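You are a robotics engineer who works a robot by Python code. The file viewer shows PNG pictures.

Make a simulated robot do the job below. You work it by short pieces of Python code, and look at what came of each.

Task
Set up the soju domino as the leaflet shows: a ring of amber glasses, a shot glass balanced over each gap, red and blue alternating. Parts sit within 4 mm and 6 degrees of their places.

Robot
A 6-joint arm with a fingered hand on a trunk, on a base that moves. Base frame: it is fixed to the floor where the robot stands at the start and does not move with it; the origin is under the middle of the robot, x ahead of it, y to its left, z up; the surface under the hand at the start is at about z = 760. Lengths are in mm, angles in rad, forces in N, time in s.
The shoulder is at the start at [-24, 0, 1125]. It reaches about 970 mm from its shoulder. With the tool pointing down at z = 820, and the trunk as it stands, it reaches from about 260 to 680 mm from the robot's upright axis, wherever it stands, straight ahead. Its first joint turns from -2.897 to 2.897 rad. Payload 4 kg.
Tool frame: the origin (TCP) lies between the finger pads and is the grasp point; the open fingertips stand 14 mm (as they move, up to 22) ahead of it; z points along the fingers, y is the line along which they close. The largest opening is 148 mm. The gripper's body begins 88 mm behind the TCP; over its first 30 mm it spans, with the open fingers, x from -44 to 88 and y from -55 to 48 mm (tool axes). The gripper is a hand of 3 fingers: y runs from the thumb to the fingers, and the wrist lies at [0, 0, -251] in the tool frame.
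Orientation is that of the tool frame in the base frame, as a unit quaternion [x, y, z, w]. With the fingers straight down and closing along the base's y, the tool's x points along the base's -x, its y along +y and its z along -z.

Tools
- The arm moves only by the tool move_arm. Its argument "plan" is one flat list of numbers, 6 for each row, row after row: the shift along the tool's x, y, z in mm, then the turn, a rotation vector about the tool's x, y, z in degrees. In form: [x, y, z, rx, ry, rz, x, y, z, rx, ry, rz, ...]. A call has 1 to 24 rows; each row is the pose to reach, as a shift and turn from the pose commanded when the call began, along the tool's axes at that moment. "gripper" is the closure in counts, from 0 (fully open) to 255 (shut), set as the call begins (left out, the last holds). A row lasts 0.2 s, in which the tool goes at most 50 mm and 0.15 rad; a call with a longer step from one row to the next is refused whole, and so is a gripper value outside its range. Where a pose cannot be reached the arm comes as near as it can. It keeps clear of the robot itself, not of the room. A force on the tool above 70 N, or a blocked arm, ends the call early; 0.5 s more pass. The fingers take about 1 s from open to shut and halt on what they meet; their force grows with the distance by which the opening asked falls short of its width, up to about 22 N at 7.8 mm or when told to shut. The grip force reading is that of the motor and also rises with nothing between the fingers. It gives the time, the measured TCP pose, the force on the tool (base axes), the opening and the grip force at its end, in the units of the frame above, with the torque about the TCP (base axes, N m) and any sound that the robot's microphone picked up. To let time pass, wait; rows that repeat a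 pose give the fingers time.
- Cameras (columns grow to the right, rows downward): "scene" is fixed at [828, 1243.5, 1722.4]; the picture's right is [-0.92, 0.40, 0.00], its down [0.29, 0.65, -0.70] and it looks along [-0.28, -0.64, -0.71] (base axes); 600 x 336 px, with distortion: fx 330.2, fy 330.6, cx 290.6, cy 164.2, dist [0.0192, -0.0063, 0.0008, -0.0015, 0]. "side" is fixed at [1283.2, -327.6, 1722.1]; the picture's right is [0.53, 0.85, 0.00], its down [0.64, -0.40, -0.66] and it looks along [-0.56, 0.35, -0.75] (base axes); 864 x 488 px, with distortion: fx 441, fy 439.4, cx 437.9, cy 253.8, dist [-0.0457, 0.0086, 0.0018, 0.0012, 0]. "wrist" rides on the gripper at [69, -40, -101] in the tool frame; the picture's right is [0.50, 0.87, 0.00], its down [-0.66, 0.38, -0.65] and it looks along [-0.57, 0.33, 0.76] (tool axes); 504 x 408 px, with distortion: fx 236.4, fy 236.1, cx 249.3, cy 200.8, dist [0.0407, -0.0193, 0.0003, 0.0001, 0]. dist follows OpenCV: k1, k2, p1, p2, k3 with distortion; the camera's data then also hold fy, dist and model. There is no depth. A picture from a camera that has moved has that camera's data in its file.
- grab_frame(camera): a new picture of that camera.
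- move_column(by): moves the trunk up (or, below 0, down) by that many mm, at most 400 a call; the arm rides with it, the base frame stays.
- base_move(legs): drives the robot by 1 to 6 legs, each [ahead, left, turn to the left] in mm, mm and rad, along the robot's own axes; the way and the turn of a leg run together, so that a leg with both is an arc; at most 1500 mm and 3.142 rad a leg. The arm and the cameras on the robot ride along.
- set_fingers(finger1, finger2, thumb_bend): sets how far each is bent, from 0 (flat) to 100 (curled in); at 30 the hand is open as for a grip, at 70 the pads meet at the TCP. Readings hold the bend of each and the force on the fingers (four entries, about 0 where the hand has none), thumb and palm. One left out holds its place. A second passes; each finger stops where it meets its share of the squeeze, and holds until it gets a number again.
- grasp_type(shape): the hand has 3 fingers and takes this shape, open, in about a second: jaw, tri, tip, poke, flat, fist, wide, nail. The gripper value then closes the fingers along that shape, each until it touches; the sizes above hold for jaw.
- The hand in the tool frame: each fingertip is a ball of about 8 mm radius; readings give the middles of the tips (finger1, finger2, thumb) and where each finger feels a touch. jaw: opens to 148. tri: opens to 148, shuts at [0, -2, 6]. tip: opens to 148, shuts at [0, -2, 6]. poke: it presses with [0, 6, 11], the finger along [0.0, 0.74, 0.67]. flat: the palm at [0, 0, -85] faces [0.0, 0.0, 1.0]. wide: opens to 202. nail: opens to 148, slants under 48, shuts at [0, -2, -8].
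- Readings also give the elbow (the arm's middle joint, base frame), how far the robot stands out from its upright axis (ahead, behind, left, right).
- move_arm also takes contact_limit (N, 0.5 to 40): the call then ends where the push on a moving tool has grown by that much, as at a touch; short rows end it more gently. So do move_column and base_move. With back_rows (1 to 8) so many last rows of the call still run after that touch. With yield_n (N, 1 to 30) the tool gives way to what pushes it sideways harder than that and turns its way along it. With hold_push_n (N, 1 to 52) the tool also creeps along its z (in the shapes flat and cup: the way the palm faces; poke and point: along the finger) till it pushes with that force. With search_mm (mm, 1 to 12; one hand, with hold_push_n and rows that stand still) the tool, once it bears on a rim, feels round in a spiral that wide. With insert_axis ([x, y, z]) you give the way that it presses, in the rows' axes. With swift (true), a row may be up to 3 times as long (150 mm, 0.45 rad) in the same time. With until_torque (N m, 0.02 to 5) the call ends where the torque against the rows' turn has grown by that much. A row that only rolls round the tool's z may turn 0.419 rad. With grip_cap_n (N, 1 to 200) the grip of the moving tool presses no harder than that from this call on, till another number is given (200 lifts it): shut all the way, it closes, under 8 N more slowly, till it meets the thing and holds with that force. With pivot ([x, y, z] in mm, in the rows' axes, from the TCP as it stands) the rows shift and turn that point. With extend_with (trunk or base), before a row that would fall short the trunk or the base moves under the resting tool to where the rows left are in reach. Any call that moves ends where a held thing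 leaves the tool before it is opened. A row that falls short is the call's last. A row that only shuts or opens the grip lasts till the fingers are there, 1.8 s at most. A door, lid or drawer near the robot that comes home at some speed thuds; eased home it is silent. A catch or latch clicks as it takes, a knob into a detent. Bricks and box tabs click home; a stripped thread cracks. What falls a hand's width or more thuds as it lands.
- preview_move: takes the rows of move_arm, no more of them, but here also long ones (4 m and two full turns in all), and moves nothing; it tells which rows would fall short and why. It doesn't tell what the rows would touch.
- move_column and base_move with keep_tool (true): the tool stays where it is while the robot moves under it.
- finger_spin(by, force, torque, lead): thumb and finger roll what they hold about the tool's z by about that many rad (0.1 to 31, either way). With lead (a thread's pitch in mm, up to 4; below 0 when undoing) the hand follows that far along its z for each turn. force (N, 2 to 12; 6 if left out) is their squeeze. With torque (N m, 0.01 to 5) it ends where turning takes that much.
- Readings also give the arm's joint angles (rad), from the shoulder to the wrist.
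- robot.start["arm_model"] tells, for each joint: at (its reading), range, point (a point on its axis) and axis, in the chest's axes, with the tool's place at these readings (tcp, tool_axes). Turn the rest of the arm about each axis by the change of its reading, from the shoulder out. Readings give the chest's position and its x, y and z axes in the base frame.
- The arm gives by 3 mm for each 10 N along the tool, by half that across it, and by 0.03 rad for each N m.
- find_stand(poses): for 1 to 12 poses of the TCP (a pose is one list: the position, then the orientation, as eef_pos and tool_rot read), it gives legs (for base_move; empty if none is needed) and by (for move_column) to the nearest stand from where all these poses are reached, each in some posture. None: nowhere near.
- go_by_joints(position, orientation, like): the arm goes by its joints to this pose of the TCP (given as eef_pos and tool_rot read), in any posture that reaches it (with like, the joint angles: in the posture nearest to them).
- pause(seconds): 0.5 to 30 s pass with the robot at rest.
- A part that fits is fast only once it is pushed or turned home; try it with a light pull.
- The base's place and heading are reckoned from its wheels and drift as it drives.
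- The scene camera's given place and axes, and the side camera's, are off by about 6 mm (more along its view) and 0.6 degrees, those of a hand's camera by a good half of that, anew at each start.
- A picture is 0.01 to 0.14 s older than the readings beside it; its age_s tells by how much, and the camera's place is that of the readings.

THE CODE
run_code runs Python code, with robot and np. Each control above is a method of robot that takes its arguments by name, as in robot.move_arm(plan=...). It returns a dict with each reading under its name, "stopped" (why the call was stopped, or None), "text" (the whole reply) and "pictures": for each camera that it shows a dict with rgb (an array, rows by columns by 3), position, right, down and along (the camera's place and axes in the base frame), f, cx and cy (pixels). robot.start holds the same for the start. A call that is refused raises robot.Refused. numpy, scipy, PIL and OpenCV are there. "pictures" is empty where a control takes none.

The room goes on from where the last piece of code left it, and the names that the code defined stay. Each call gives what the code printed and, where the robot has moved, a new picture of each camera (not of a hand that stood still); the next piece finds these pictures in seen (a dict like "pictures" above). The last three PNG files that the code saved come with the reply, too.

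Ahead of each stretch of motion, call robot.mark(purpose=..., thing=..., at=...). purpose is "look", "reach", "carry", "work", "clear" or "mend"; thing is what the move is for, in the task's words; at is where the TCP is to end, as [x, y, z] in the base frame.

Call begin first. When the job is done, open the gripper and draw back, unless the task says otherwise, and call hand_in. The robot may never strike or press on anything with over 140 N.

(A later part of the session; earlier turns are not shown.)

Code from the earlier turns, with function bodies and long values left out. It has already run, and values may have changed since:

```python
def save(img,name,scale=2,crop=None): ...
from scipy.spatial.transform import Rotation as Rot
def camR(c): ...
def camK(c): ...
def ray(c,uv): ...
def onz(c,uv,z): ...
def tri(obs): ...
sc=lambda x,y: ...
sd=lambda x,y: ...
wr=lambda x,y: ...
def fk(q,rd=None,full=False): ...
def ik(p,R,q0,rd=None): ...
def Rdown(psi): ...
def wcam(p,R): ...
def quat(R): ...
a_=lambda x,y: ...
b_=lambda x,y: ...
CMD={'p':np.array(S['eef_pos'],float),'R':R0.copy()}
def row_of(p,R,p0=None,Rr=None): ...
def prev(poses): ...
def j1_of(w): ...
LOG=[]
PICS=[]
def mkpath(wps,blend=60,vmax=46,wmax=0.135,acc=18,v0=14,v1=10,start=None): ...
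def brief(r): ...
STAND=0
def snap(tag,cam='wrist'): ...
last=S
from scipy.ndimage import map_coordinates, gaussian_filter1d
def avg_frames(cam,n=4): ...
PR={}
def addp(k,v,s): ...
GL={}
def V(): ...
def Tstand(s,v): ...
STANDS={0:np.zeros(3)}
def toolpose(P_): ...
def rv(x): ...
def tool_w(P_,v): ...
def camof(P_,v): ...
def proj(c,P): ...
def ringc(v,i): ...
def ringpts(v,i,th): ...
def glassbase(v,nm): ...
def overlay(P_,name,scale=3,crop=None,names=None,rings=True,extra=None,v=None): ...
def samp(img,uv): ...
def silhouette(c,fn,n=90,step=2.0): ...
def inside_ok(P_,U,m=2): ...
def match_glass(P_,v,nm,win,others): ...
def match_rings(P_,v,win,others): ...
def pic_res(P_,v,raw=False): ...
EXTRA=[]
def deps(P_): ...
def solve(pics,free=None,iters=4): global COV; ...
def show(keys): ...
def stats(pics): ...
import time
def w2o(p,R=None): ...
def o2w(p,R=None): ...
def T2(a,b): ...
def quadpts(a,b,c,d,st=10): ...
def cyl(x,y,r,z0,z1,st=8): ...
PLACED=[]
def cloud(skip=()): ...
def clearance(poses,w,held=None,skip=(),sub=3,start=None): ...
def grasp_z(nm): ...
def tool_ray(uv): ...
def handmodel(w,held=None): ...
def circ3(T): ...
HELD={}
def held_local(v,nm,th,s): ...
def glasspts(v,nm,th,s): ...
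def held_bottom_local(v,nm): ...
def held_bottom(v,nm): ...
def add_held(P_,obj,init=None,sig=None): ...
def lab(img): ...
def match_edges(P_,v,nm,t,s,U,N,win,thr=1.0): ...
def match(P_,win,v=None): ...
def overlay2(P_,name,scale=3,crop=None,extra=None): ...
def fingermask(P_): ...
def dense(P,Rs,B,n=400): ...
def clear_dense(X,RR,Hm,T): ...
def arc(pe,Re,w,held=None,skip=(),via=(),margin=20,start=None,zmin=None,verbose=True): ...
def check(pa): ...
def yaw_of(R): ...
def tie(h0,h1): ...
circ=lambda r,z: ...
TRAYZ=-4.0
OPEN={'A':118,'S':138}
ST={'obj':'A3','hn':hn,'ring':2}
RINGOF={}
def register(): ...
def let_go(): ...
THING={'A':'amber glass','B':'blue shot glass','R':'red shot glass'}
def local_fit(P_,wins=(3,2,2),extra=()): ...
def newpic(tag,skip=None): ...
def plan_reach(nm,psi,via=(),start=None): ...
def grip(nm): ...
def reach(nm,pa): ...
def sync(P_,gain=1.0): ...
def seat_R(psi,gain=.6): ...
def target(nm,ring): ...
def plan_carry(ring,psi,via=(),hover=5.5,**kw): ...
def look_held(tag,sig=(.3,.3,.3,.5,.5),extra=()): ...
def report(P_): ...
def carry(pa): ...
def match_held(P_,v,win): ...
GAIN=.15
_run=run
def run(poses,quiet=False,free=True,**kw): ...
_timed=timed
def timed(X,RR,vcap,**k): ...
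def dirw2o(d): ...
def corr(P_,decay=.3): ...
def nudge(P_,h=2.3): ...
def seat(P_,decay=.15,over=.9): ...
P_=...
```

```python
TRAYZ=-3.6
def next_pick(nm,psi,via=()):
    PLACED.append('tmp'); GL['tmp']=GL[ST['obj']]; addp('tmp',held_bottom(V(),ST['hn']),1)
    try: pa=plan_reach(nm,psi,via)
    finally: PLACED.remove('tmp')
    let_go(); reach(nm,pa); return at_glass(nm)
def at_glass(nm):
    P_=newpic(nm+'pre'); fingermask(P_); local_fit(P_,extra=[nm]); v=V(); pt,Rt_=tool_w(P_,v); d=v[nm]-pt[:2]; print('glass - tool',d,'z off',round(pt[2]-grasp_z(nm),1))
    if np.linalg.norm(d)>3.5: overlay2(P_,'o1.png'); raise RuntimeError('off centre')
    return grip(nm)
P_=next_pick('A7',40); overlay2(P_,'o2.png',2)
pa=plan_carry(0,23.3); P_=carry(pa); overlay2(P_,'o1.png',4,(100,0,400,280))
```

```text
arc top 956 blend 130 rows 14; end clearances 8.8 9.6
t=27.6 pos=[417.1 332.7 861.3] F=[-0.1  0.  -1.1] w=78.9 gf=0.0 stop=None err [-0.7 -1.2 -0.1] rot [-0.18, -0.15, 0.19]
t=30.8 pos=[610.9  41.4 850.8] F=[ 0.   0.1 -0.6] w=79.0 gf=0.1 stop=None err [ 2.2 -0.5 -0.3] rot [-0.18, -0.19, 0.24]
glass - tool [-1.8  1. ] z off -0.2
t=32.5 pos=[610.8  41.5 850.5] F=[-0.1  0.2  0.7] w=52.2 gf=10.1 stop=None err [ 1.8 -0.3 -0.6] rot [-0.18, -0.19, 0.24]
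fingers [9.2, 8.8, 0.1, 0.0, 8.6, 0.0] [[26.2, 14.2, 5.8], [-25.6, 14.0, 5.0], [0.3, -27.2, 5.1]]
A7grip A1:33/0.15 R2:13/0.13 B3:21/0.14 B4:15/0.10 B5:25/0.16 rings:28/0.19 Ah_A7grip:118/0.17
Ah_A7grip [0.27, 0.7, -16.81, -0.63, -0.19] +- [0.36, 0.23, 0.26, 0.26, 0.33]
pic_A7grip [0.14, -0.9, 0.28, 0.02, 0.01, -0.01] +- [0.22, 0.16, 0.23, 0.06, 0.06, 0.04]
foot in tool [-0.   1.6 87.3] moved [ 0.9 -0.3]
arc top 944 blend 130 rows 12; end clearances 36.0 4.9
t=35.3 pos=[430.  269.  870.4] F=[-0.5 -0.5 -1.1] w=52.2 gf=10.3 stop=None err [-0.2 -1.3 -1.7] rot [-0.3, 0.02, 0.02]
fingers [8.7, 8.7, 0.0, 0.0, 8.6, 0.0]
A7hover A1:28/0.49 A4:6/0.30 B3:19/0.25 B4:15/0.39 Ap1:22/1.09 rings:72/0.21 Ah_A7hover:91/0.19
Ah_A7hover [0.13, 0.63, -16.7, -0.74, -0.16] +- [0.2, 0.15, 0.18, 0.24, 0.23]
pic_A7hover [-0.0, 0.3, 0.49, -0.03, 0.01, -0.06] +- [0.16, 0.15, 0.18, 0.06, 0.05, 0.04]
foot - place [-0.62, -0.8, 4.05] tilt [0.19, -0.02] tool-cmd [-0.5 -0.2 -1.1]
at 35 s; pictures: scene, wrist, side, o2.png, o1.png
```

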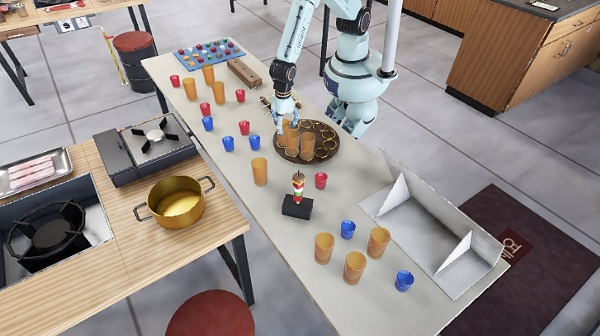

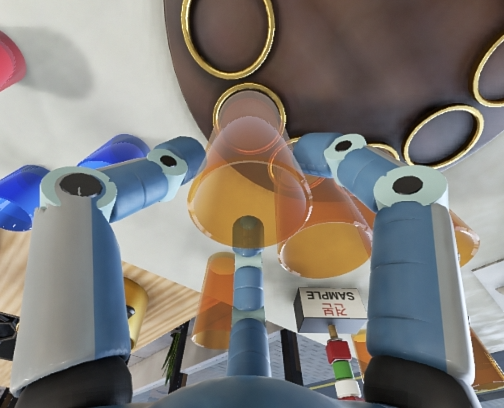

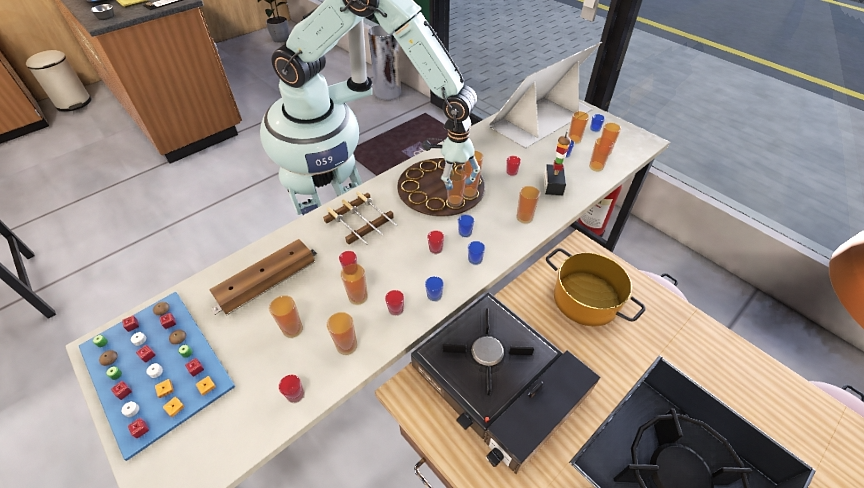

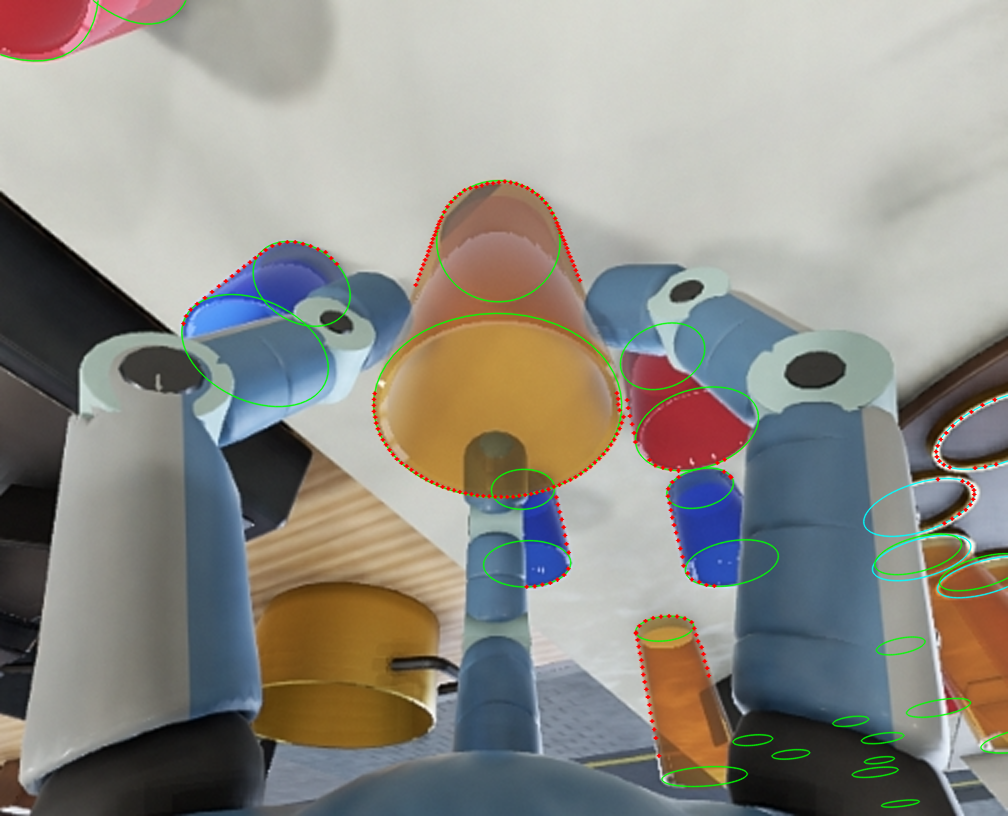

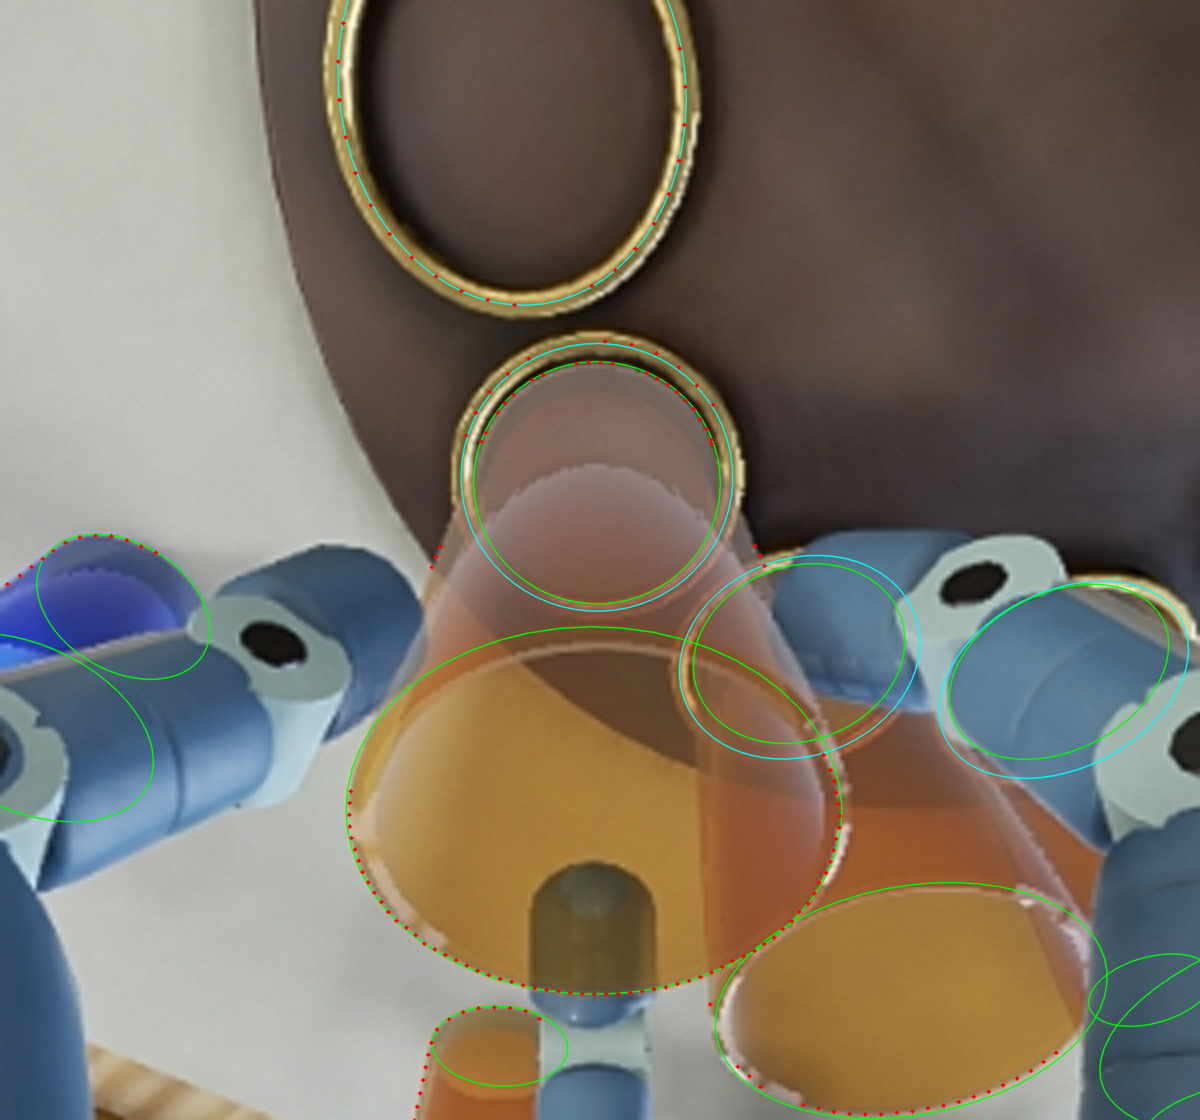

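```python
def register():
    v=V(); b=held_bottom(v,ST['hn']); nm=ST['obj'][0]+'p%d'%ST['ring']; GL[nm]=GL[ST['obj']]
    if nm[0]=='A':
        b[2]=v['tray'][2]-3.8; addp(nm,b,[1,1,3]); EXTRA.append((lambda v,nm=nm:np.array([(v[nm][2]-v['tz'][0]-12.2)/.3]),{nm,'tz'}))
    else: addp(nm,b,[1,1,.7])
    PLACED.append(nm); RINGOF[nm]=ST['ring']; return nm
for nm in ('Ap2','Ap1'):
    PR[nm][2][2]=3; EXTRA.append((lambda v,nm=nm:np.array([(v[nm][2]-v['tz'][0]-12.2)/.3]),{nm,'tz'}))
def full(n=1,rematch=4):
    for it in range(n):
        solve(PICS,iters=1)
        for Q in PICS[-rematch:]: match(Q,2)
    solve(PICS,iters=1)
t0=time.time(); full(2); print(time.time()-t0); show(['wrist','tray','tz','A','S','Ap2','Ap1']); report(P_)
P_=seat(P_,over=.6); overlay2(P_,'o1.png',6,(170,40,330,180))
```

```text
5.991648435592651
wrist [-0.53, 0.4, 1.2, 0.4, -0.39, -0.35] +- [0.26, 0.22, 0.66, 0.04, 0.04, 0.04]
tray [326.81, 282.91, 778.6, 103.54, -6.65, 28.09] +- [0.25, 0.25, 0.69, 0.1, 0.05, 0.04]
tz [762.2] +- [0.71]
A [25.02, 29.57, 104.3] +- [0.14, 0.1, 0.27]
S [19.73, 23.76, 51.2] +- [0.13, 0.13, 0.23]
Ap2 [369.32, 377.28, 774.36] +- [0.42, 0.56, 0.75]
Ap1 [416.94, 334.04, 774.33] +- [0.5, 0.59, 0.75]
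A7hover A1:27/0.37 A4:6/0.31 B3:20/0.14 B4:15/0.21 Ap1:20/0.14 rings:72/0.20 Ah_A7hover:91/0.19
Ah_A7hover [-0.05, 0.35, -16.02, -0.7, -0.07] +- [0.3, 0.24, 0.68, 0.26, 0.29]
pic_A7hover [-0.13, 0.46, 0.11, -0.01, 0.01, -0.04] +- [0.24, 0.23, 0.25, 0.06, 0.05, 0.04]
foot - place [-0.59, -0.68, 3.51] tilt [0.26, 0.03] tool-cmd [-0.6 -0.1 -1.5]
t=36.8 pos=[430.9 270.8 864.7] F=[ 0.2 -0.5 -2. ] w=52.2 gf=9.9 stop=None err [0.2 0.1 0.6] rot [-0.28, -0.1, 0.02]
A7down3 A1:28/0.43 A4:6/0.35 B3:20/0.16 B4:14/0.13 Ap2:8/0.63 Ap1:22/0.13 rings:71/0.19 Ah_A7down3:98/0.16
Ah_A7down3 [-0.17, 0.36, -15.91, -0.88, 0.03] +- [0.27, 0.2, 0.24, 0.26, 0.25]
pic_A7down3 [0.18, -0.47, -0.43, -0.02, 0.0, -0.07] +- [0.14, 0.14, 0.15, 0.06, 0.05, 0.03]
foot - place [0.64, 0.43, -3.15] tilt [0.32, -0.18] tool-cmd [ 0.1  0.  -0.3]
at 37 s; pictures: scene, wrist, side, o1.png
```

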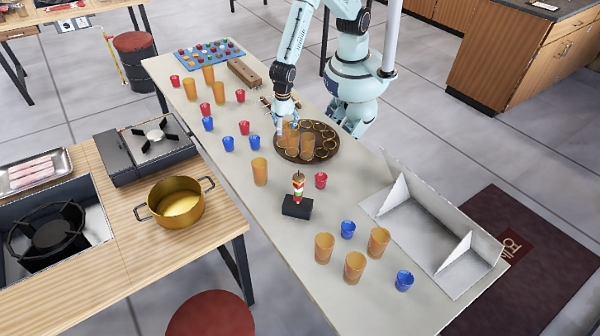

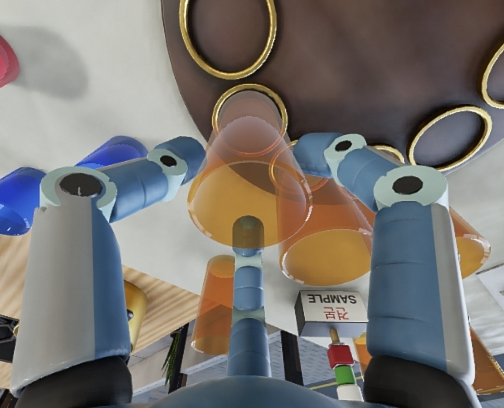

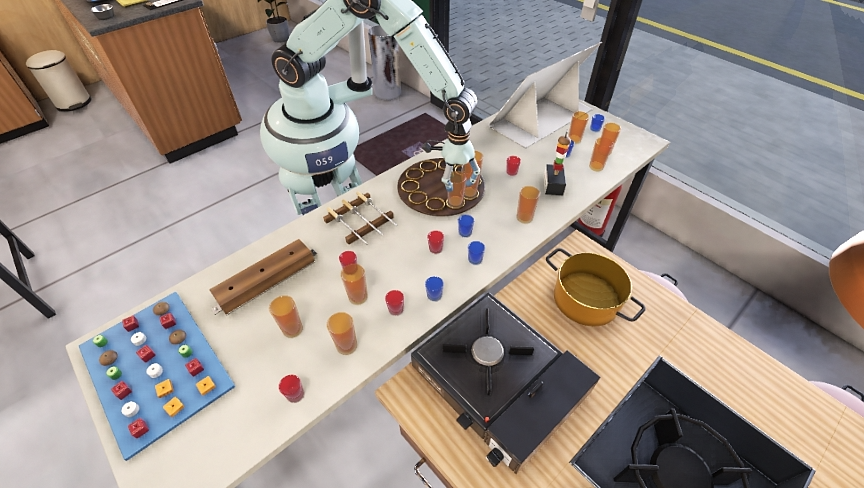

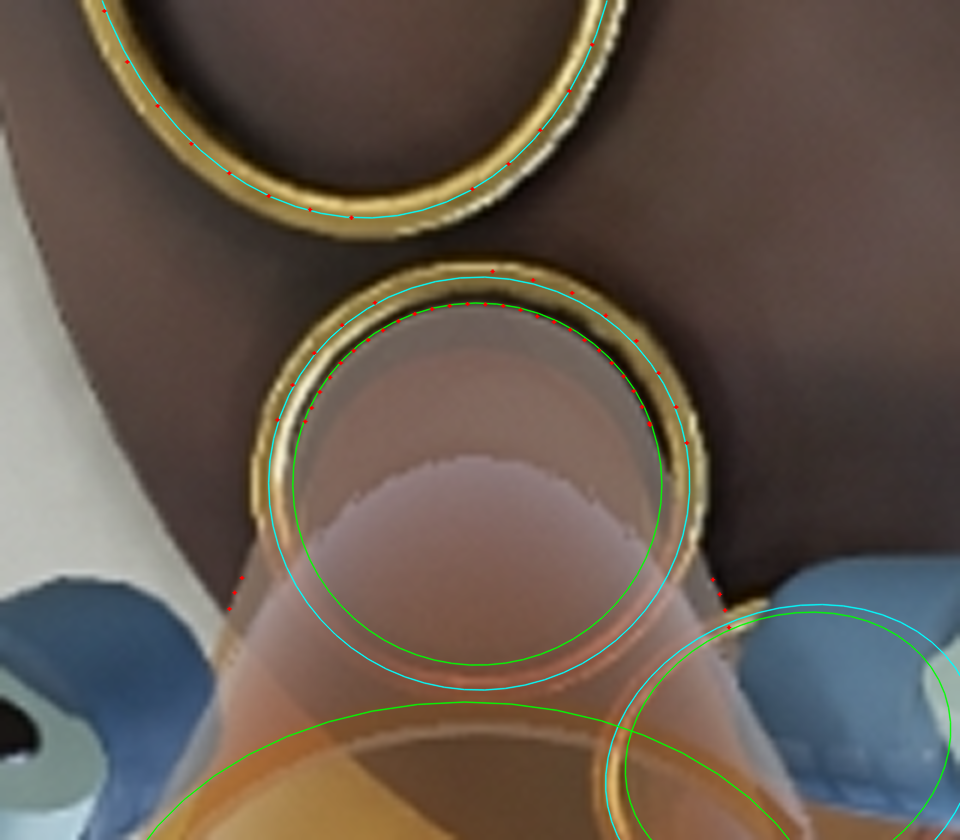

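```python
TRAYZ=-3.8
def let_go():
    nm=register(); kind=GL[nm]; gap=ST['off'][2]-(TRAYZ if kind=='A' else 0)
    dz=float(np.clip(gap+.2,0,1.5)) if last['force'][2]<(-1.0 if kind=='A' else -.5) and not last['stopped'] else 0.
    robot.mark(purpose='clear',thing=THING[nm[0]],at=CMD['p'].tolist())
    run([(CMD['p']-[0,0,dz],CMD['R'])],gripper=OPEN[kind],free=False)
P_=next_pick('A8',5); overlay2(P_,'o2.png',2)
pa=plan_carry(9,-12.7); P_=carry(pa); full(1); report(P_); overlay2(P_,'o1.png',4,(100,0,400,280))
```

```text
arc top 944 blend 130 rows 16; end clearances 9.2 9.6
t=38.0 pos=[430.  269.5 865.2] F=[-0.2  0.2 -0.6] w=78.9 gf=0.0 stop=None err [-0.7 -1.2  1.9] rot [-0.28, -0.1, 0.02]
t=41.6 pos=[ 591.6 -144.9  850.3] F=[-0.4  0.   0. ] w=78.9 gf=0.1 stop=None err [-1.7  1.2 -0.2] rot [0.34, 0.13, 0.04]
glass - tool [ 0.1 -0.8] z off -0.2
t=43.1 pos=[ 591.5 -144.8  850.2] F=[-0.4  0.   0.5] w=51.5 gf=10.4 stop=None err [-1.6  1.1 -0.3] rot [0.34, 0.13, 0.04]
fingers [7.5, 7.3, 0.0, 0.0, 8.1, 0.0] [[25.1, 13.7, 6.3], [-25.4, 14.2, 6.0], [0.0, -28.5, 5.8]]
A8grip A9:32/0.23 R2:16/0.16 R3:11/0.48 R4:47/0.16 B5:28/0.22 Ah_A8grip:119/0.15
Ah_A8grip [-0.4, -0.81, -16.45, -0.11, -0.2] +- [0.37, 0.23, 0.26, 0.26, 0.33]
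pic_A8grip [1.36, -0.3, -0.29, -0.03, -0.04, 0.03] +- [0.13, 0.15, 0.18, 0.05, 0.06, 0.04]
foot in tool [-0.7 -0.7 87.9] moved [0.2 0.7]
arc top 895 blend 130 rows 13; end clearances 44.2 4.6
t=46.1 pos=[404.9 214.6 872. ] F=[ 0.5 -0.6 -1.5] w=52.1 gf=10.2 stop=None err [2.3 1.  0.1] rot [0.08, 0.21, 0.18]
fingers [9.2, 8.5, 0.0, 0.0, 10.2, 0.1]
A8hover A1:9/0.24 R2:12/0.30 B3:13/0.13 B4:25/0.14 Ap2:12/0.40 Ap0:16/1.08 rings:45/0.22 Ah_A8hover:92/0.28
Ah_A8hover [-0.46, -0.63, -16.95, -0.12, -0.11] +- [0.2, 0.15, 0.18, 0.23, 0.23]
pic_A8hover [-0.96, -0.02, 0.5, -0.04, -0.03, 0.02] +- [0.16, 0.16, 0.22, 0.06, 0.06, 0.04]
foot - place [0.53, 1.4, 6.22] tilt [0.21, -0.09] tool-cmd [0.6 1.  0.2]
A8hover A1:9/0.22 R2:12/0.23 B3:13/0.14 B4:26/0.12 Ap2:12/0.13 Ap0:18/0.17 rings:45/0.20 Ah_A8hover:92/0.25
Ah_A8hover [-0.35, -0.55, -16.88, -0.07, -0.08] +- [0.31, 0.23, 0.61, 0.25, 0.28]
pic_A8hover [-0.98, 0.01, 0.36, -0.03, -0.03, 0.02] +- [0.24, 0.23, 0.27, 0.06, 0.06, 0.04]
foot - place [0.53, 1.41, 6.12] tilt [0.26, -0.06] tool-cmd [0.6 1.  0.1]
at 46 s; pictures: scene, wrist, side, o2.png, o1.png
```

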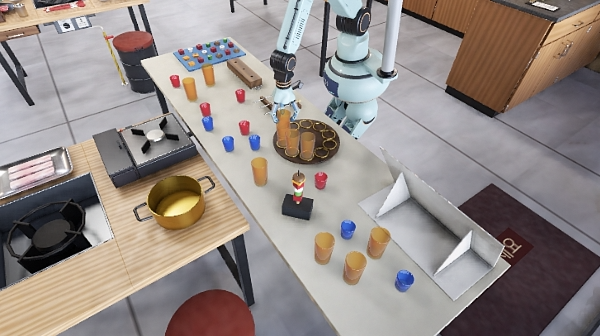

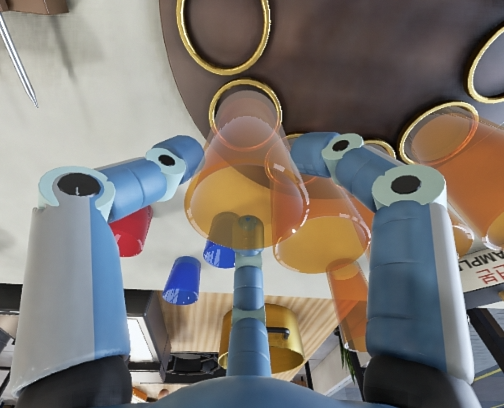

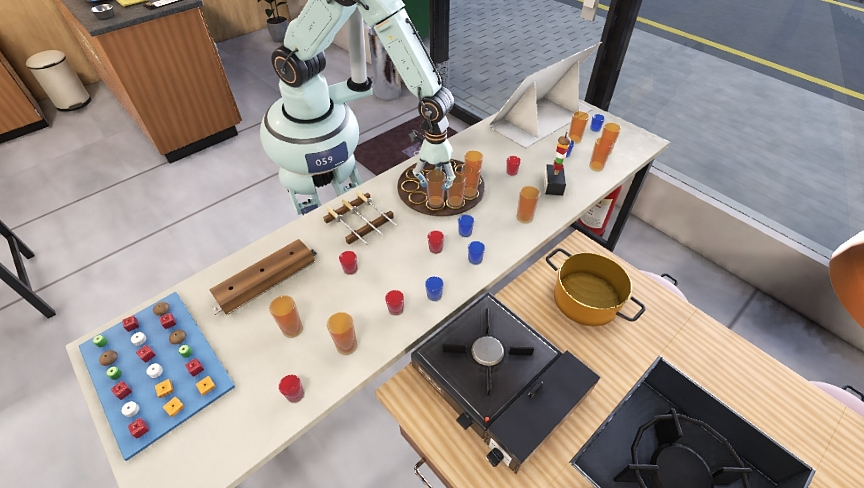

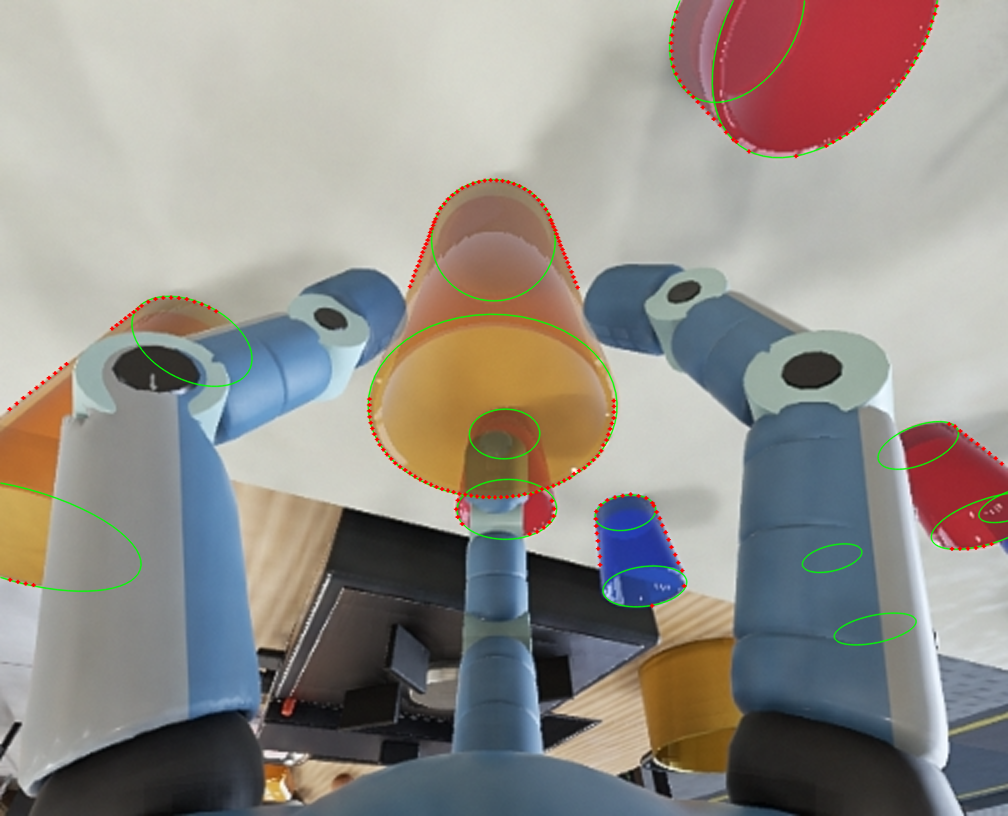

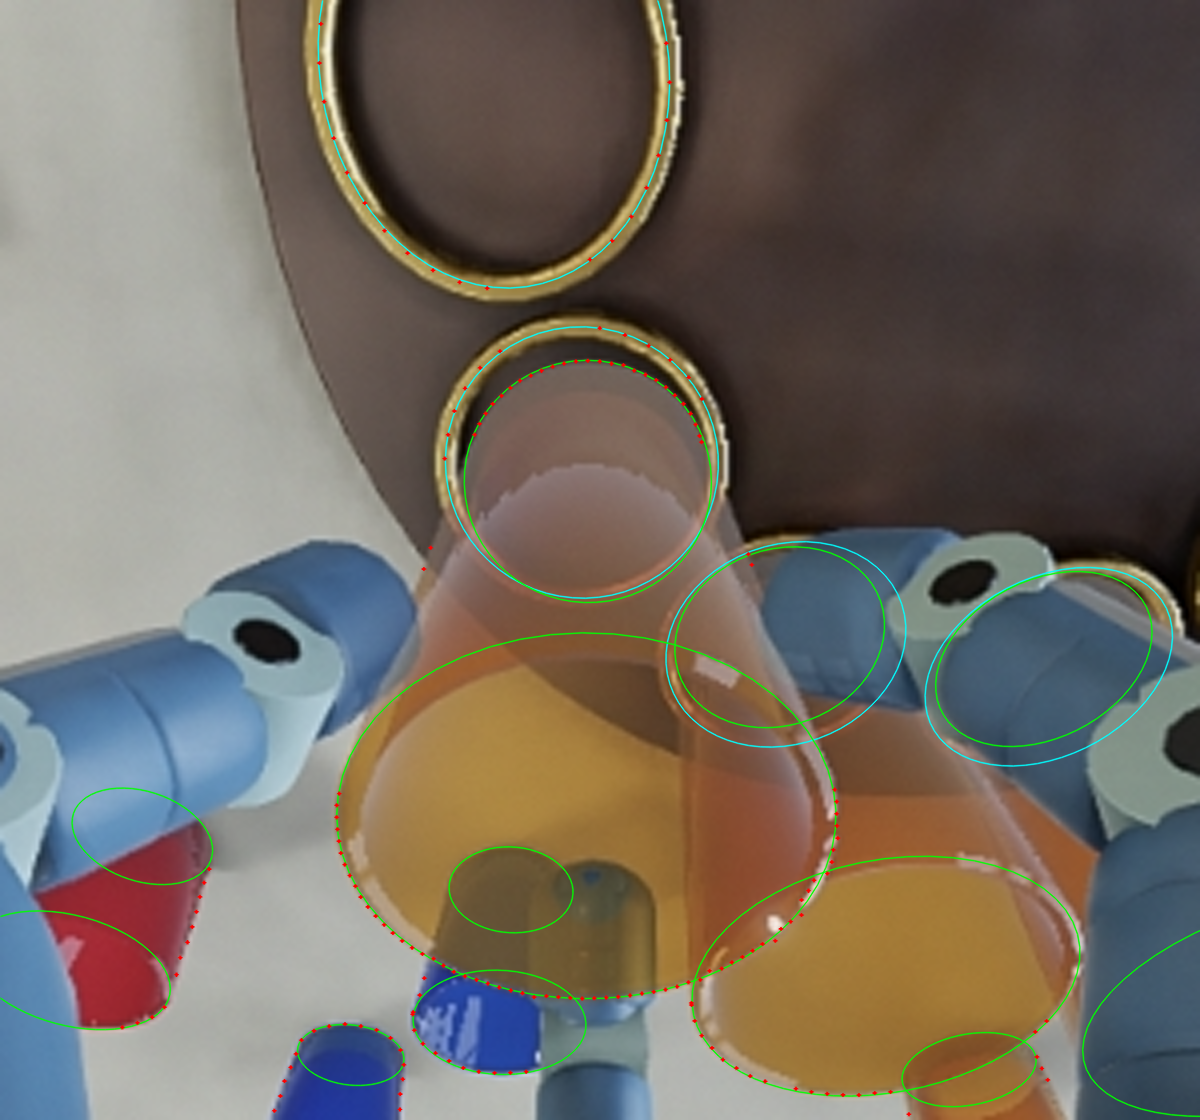

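```python
P_=seat(P_,decay=.5,over=1.1); overlay2(P_,'o1.png',6,(170,40,330,180))
```

```text
t=47.5 pos=[403.1 211.7 861.6] F=[-0.8  0.1 -0.6] w=52.0 gf=9.8 stop=None err [ 0.4 -1.2  0.7] rot [0.08, 0.21, 0.18]
A8down4 R2:14/0.23 B3:14/0.14 B4:25/0.13 Ap2:12/0.31 Ap0:18/0.18 rings:35/0.21 Ah_A8down4:95/0.25
Ah_A8down4 [-0.08, -0.39, -17.19, -0.05, -0.53] +- [0.28, 0.19, 0.24, 0.25, 0.27]
pic_A8down4 [-0.2, 0.62, 0.52, -0.01, -0.03, 0.0] +- [0.15, 0.14, 0.19, 0.06, 0.06, 0.04]
foot - place [0.23, -0.59, -3.73] tilt [-0.2, -0.01] tool-cmd [ 0.  -0.2  0.9]
at 48 s; pictures: scene, wrist, side, o1.png
```

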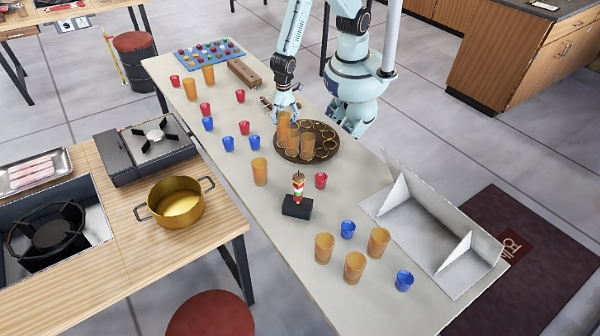

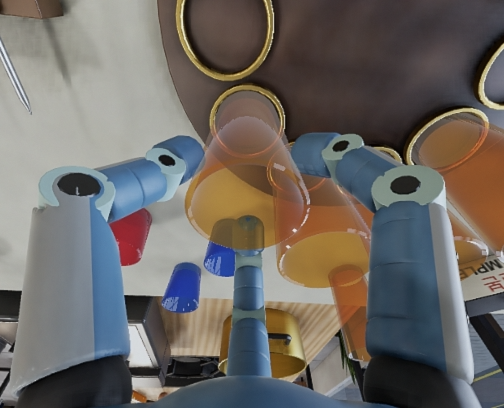

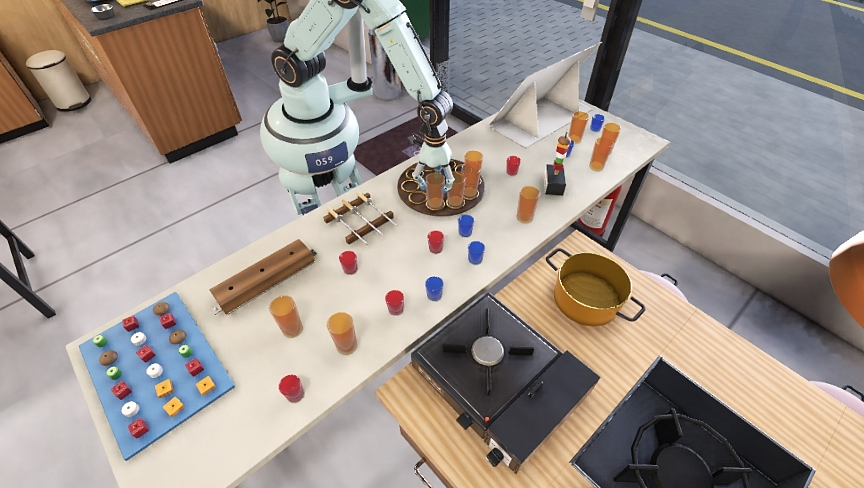

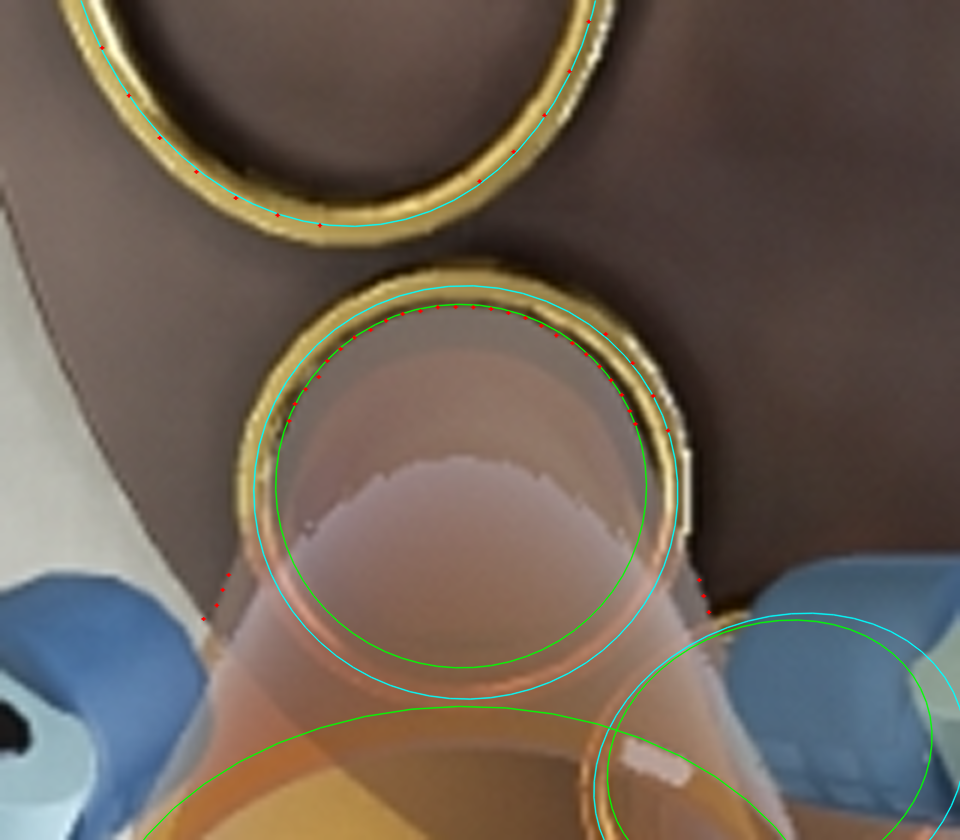

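```python
def rise(pw,psi,w,thing,via=()):
    pe,Re=w2o(pw,Rdown(psi)); ps=CMD['p']; zc=pe[2]
    X,RR=dense([ps,np.r_[ps[:2],zc]]+[w2o(np.r_[q,zc]) for q in via]+[pe],[CMD['R'],Re],[None,(min(70,(zc-ps[2])*.62),110)]+[(120,120)]*len(via)+[None],300)
    c=clear_dense(X,RR,handmodel(w),cloud()); print('rise clearance',c[::20]); pa=_timed(X,RR,18+1.3*np.maximum(c,0),v1=10); pa[-1]=(pe,Re); check(pa)
    if c.min()<c[0]-2: raise RuntimeError('tight')
    robot.mark(purpose='clear',thing=thing,at=pe.tolist()); run(pa)
def base_w():
    x,y,h=last['robot x, y, heading']; Rs,ts=Tstand(STAND,V()); return (Rs@[x,y,0]+ts)[:2],h+np.arctan2(Rs[1,0],Rs[0,0])
def plan_drive(xy,hd,w=80):
    b,h=base_w(); th=np.radians(hd)-h; d=np.array(xy,float)-b; a=-(h+th/2); k=1 if abs(th)<1e-4 else (th/2)/np.sin(th/2)
    leg=[float(k*(np.cos(a)*d[0]-np.sin(a)*d[1])),float(k*(np.sin(a)*d[0]+np.cos(a)*d[1])),float(th)]
    pw,Rw=o2w(CMD['p'],CMD['R']); X=[];RR=[]
    for f in np.linspace(0,1,40):
        Rz=rv([0,0,np.degrees(th*f)]); p,R=w2o(Rz@(pw-np.r_[b,0])+np.r_[b+d*f,0],Rz@Rw); X.append(p); RR.append(R)
    c=clear_dense(np.array(X),Rot.from_matrix(RR),handmodel(w),cloud()); print('leg',leg,'hand clearance',c.min(),'hand ends',o2w(X[-1]))
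    return leg,X[-1],c.min()
def drive(leg,at,thing):
    global STAND,last
    e=np.array(last['eef_pos'])-CMD['p']; b0=np.array(last['robot x, y, heading']); Rs,ts=Tstand(STAND,V())
    robot.mark(purpose='reach',thing=thing,at=[float(x) for x in at]); r=robot.base_move(legs=[leg]); last=r; print(r['text'])
    b1=np.array(r['robot x, y, heading']); Rz=rv([0,0,np.degrees(b1[2]-b0[2])])
    p=Rz@(CMD['p']-np.r_[b0[:2],0])+np.r_[b1[:2],0]; CMD['R']=Rz@CMD['R']; print('meas - cmd',np.array(r['eef_pos'])-p,'before',e,np.round(np.degrees(Rot.from_matrix(Rot.from_quat(r['tool_rot']).as_matrix()@CMD['R'].T).as_rotvec()),2).tolist())
    CMD['p']=p+.5*(np.array(r['eef_pos'])-p-e*.5)
    STAND+=1; o=np.r_[b1[:2],0]; STANDS[STAND]=o; sh_=Rs@o+ts-o
    addp('st%d'%STAND,[sh_[0],sh_[1],np.degrees(np.arctan2(Rs[1,0],Rs[0,0]))],[15,15,1.5])
let_go(); rise([520,-10,975],-35,80,'amber glass')
leg,at,cm=plan_drive([70,-145],10)
if cm>30:
    drive(leg,at,'amber glass'); P_=newpic('st1'); fingermask(P_); overlay(P_,'o1.png',3)
```

```text
t=48.7 pos=[402.2 213.  860.8] F=[-0.4  0.1  0.2] w=78.8 gf=0.1 stop=None err [-0.5  0.1 -0.1] rot [0.08, 0.21, 0.18]
rise clearance [ 9.5  8.5 20.9 35.2 47.5 58.7 60.  60.  60.  60.  60.  60.  60.  60.  60. ]
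t=51.0 pos=[521.6 -11.7 977.1] F=[-0.7 -0.4  0.2] w=78.8 gf=0.1 stop=None err [ 1.6 -1.7  2.1] rot [-0.22, 0.07, 0.09]
leg [55.45919637621555, -151.89745795295013, 0.17453292519943295] hand clearance 60.0 hand ends [582.8 -66.3 975.3]
t: 53.2
eef_pos: [582.2, -60.9, 977.7]
tool_rot: [0.216, 0.976, -0.003, 0.0]
force: [0.0, 0.1, 0.2]
wrist_torque: [0.01, 0.01, 0.01]
gripper_width: 78.8
grasp_force: 0.1
shape: jaw
bend: [49.0, 49.0, 49.0]
finger forces: [0.1, 0.0, 0.0, 0.1, 0.0, 0.0]
fingertips: [[40.5, 23.7, 5.8], [-41.2, 24.7, 5.7], [0.3, -48.3, 5.8]]
joint angles: [0.019, 0.487, 0.0, 1.606, -0.002, 0.916, -0.979]
elbow: [285.9, -106.7, 1407.7]
trunk travel left (down, up): [-275.0, 42.0]
robot x, y, heading: [67.3, -140.8, 0.175]
stands out: [599.0, 278.0, 334.0, 260.0]
chest position: [14.5, -150.0, 1128.6]
chest axes: [[0.9763, 0.1714, -0.1323], [-0.1729, 0.9849, 0.0003], [0.1304, 0.0226, 0.9912]]
meas - cmd [2.2 1.  2.4] before [ 1.4 -1.4  1.8] [-0.34, 0.07, 0.02]
at 53 s; pictures: scene, wrist, side, o1.png
```

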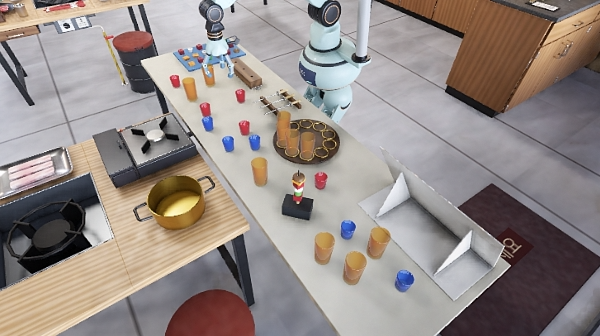

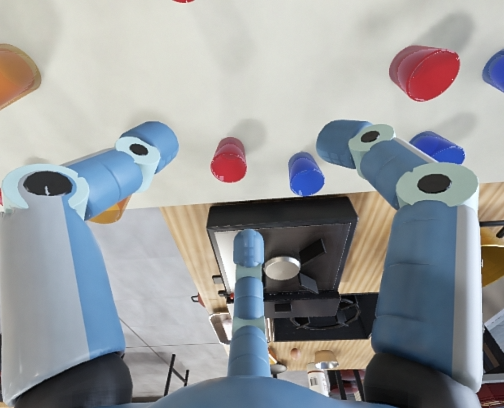

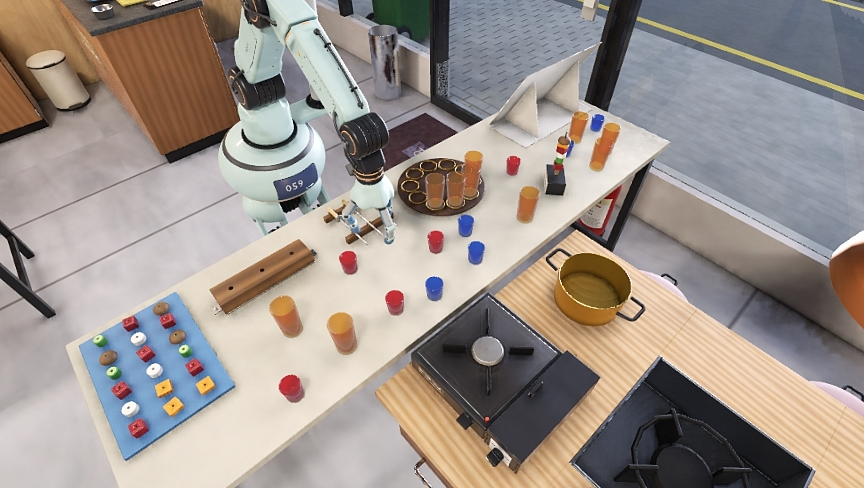

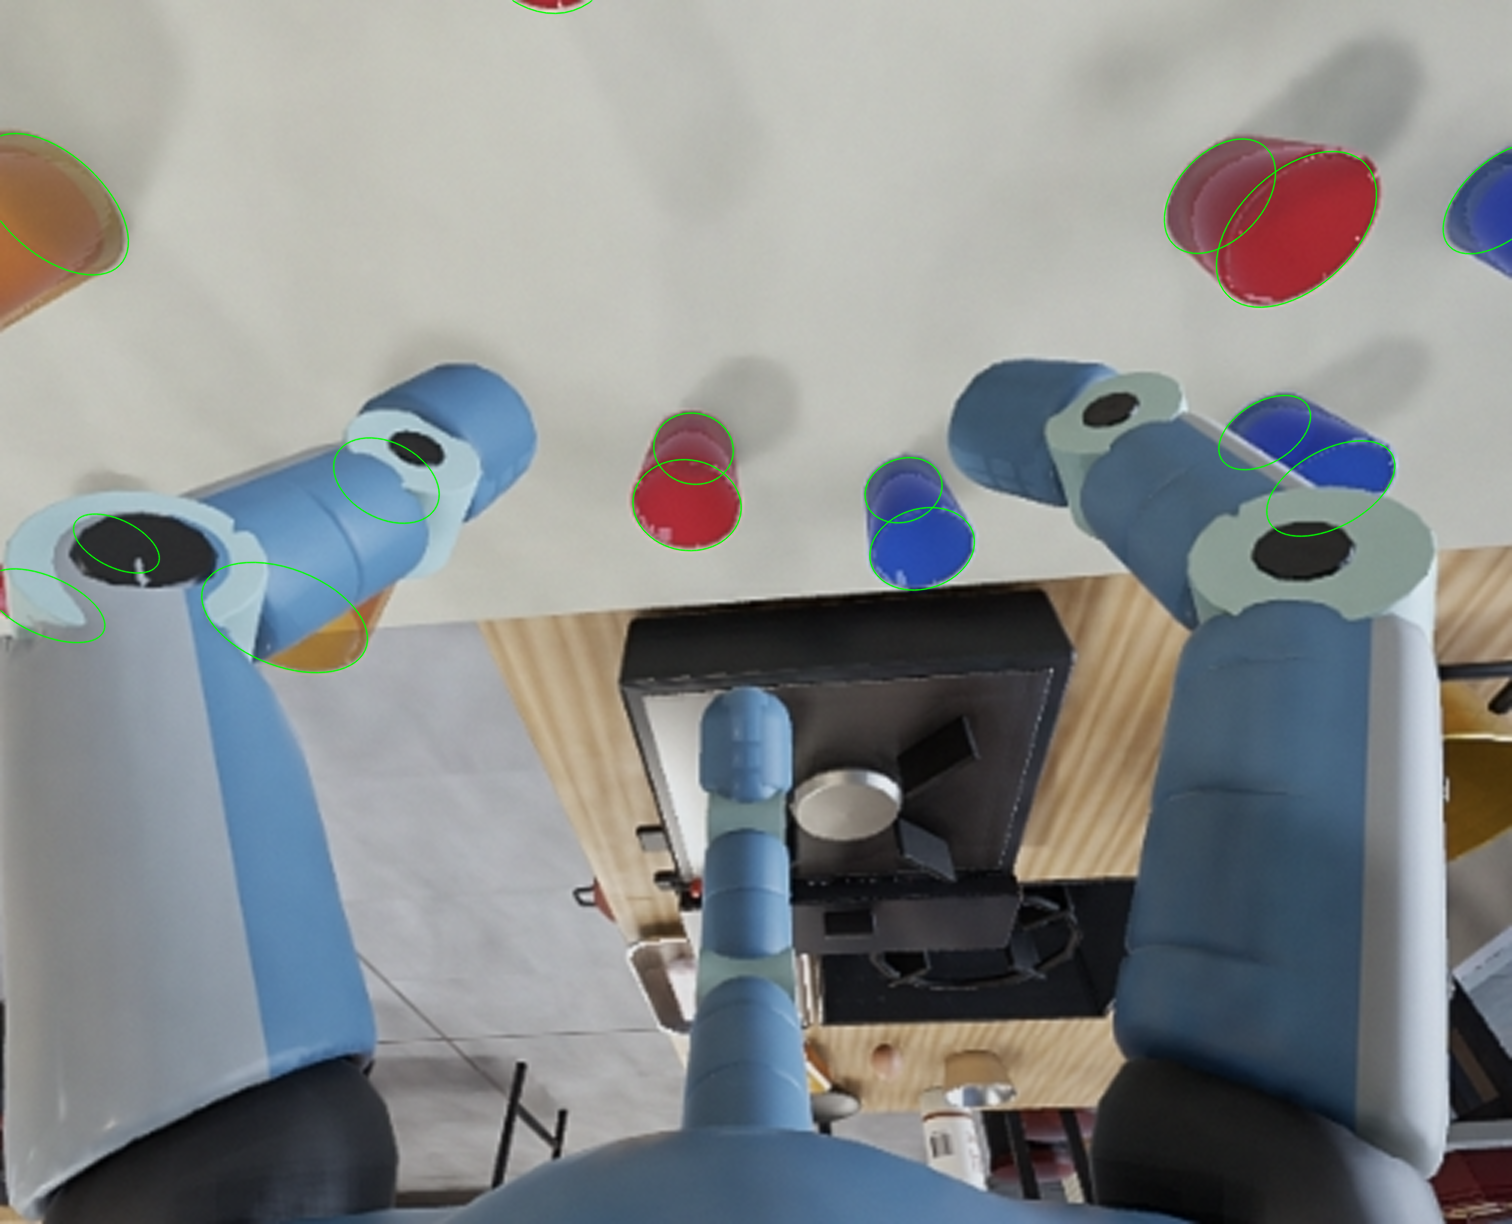

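```python
def local_fit(P_,wins=(3,2,2),extra=()):
    fr={'pic_'+P_['tag'],P_.get('held'),*extra}
    for win in wins: match(P_,win); solve([P_],free=fr,iters=2)
def stand_fit(P_,wins=(6,4,2,2)):
    k='st%d'%STAND; local_fit(P_,wins,extra=[k]); stats([P_]); show([k]); full(1); show([k])
stand_fit(P_)
_arc=arc
def arc(*a,**k): k.setdefault('margin',25); return _arc(*a,**k)
pa=plan_reach('A9',-40); print(np.array([p for p,R in pa]))
reach('A9',pa); P_=at_glass('A9'); overlay2(P_,'o2.png',2); full(1); show(['st1'])
pa=plan_carry(8,-48.7); P_=carry(pa); full(1); show(['st1']); report(P_); overlay2(P_,'o1.png',4,(100,0,400,280))
```

```text
st1 A9:8/0.23 A10:29/0.14 R2:48/0.23 R3:33/0.28 B3:16/0.08 B4:20/0.16 B5:29/0.20
st1 [0.92, 0.58, -0.03] +- [0.67, 1.05, 0.08]
st1 [1.03, 0.22, -0.0] +- [0.8, 1.28, 0.1]
arc top 976 blend 130 rows 10; end clearances 60.0 9.6
[[ 592.7  -76.7  976. ]
 [ 614.  -104.9  976. ]
 [ 641.4 -141.   976. ]
 [ 668.8 -177.   972.5]
 [ 693.3 -209.3  954.4]
 [ 706.7 -226.9  923.9]
 [ 710.7 -232.2  894.4]
 [ 711.  -232.6  871.9]
 [ 711.  -232.6  857.2]
 [ 711.  -232.6  850.3]]
t=55.7 pos=[ 710.7 -232.7  851.4] F=[-0.4  0.2 -0.1] w=78.8 gf=0.0 stop=None err [-0.3 -0.1  1.1] rot [-0.23, -0.28, 0.23]
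glass - tool [-2.   0.9] z off 0.8
t=57.2 pos=[ 710.7 -232.8  851.1] F=[-1.3  0.9  0.5] w=51.3 gf=10.2 stop=None err [-0.2 -0.2  0.6] rot [-0.23, -0.28, 0.23]
fingers [5.8, 3.8, 0.0, 0.1, 5.3, 0.0] [[25.5, 15.1, 6.1], [-24.1, 15.3, 5.6], [0.8, -27.8, 5.9]]
A9grip Ah_A9grip:116/0.26
Ah_A9grip [0.83, -0.17, -14.35, 0.14, 0.97] +- [0.39, 0.27, 0.3, 0.28, 0.33]
pic_A9grip [-0.0, -0.0, 0.48, 0.0, 0.0, 0.0] +- [0.6, 0.6, 0.39, 0.07, 0.07, 0.07]
foot in tool [ 2.3 -0.4 89.7] moved [ 0.1 -0.6]
st1 [1.85, -0.83, 0.06] +- [0.62, 1.15, 0.09]
arc top 1003 blend 55 rows 21; end clearances 55.1 5.3
t=61.8 pos=[348.8 178.8 875. ] F=[-0.1 -0.8 -1.7] w=51.2 gf=10.4 stop=None err [ 2.3 -2.4  1.2] rot [-0.21, 0.22, 0.24]
fingers [10.0, 8.4, 0.0, 0.0, 9.2, 0.1]
A9hover A1:6/0.20 R2:14/0.13 R3:28/0.19 B3:11/0.12 B4:16/0.10 B5:9/0.19 Ap9:11/0.30 rings:50/0.20 Ah_A9hover:93/0.28
Ah_A9hover [0.51, 0.14, -14.65, 0.21, 0.43] +- [0.2, 0.16, 0.18, 0.22, 0.22]
pic_A9hover [0.38, -0.46, -0.23, -0.03, 0.0, -0.02] +- [0.17, 0.15, 0.23, 0.05, 0.06, 0.03]
foot - place [2.7, -3.38, 6.39] tilt [0.23, 0.34] tool-cmd [ 1.9 -2.2  0.4]
st1 [2.04, -1.04, 0.06] +- [0.51, 0.67, 0.06]
A9hover A1:6/0.18 R2:14/0.13 R3:28/0.19 B3:11/0.11 B4:16/0.10 B5:9/0.16 Ap9:11/0.13 rings:50/0.20 Ah_A9hover:93/0.26
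Ah_A9hover [0.41, 0.2, -14.65, 0.24, 0.48] +- [0.31, 0.24, 0.57, 0.25, 0.28]
pic_A9hover [0.18, -0.29, -0.22, -0.02, 0.0, -0.01] +- [0.44, 0.44, 0.28, 0.06, 0.06, 0.05]
foot - place [2.74, -3.43, 6.34] tilt [0.28, 0.32] tool-cmd [ 1.7 -2.   0.4]
at 62 s; pictures: scene, wrist, side, o2.png, o1.png
```

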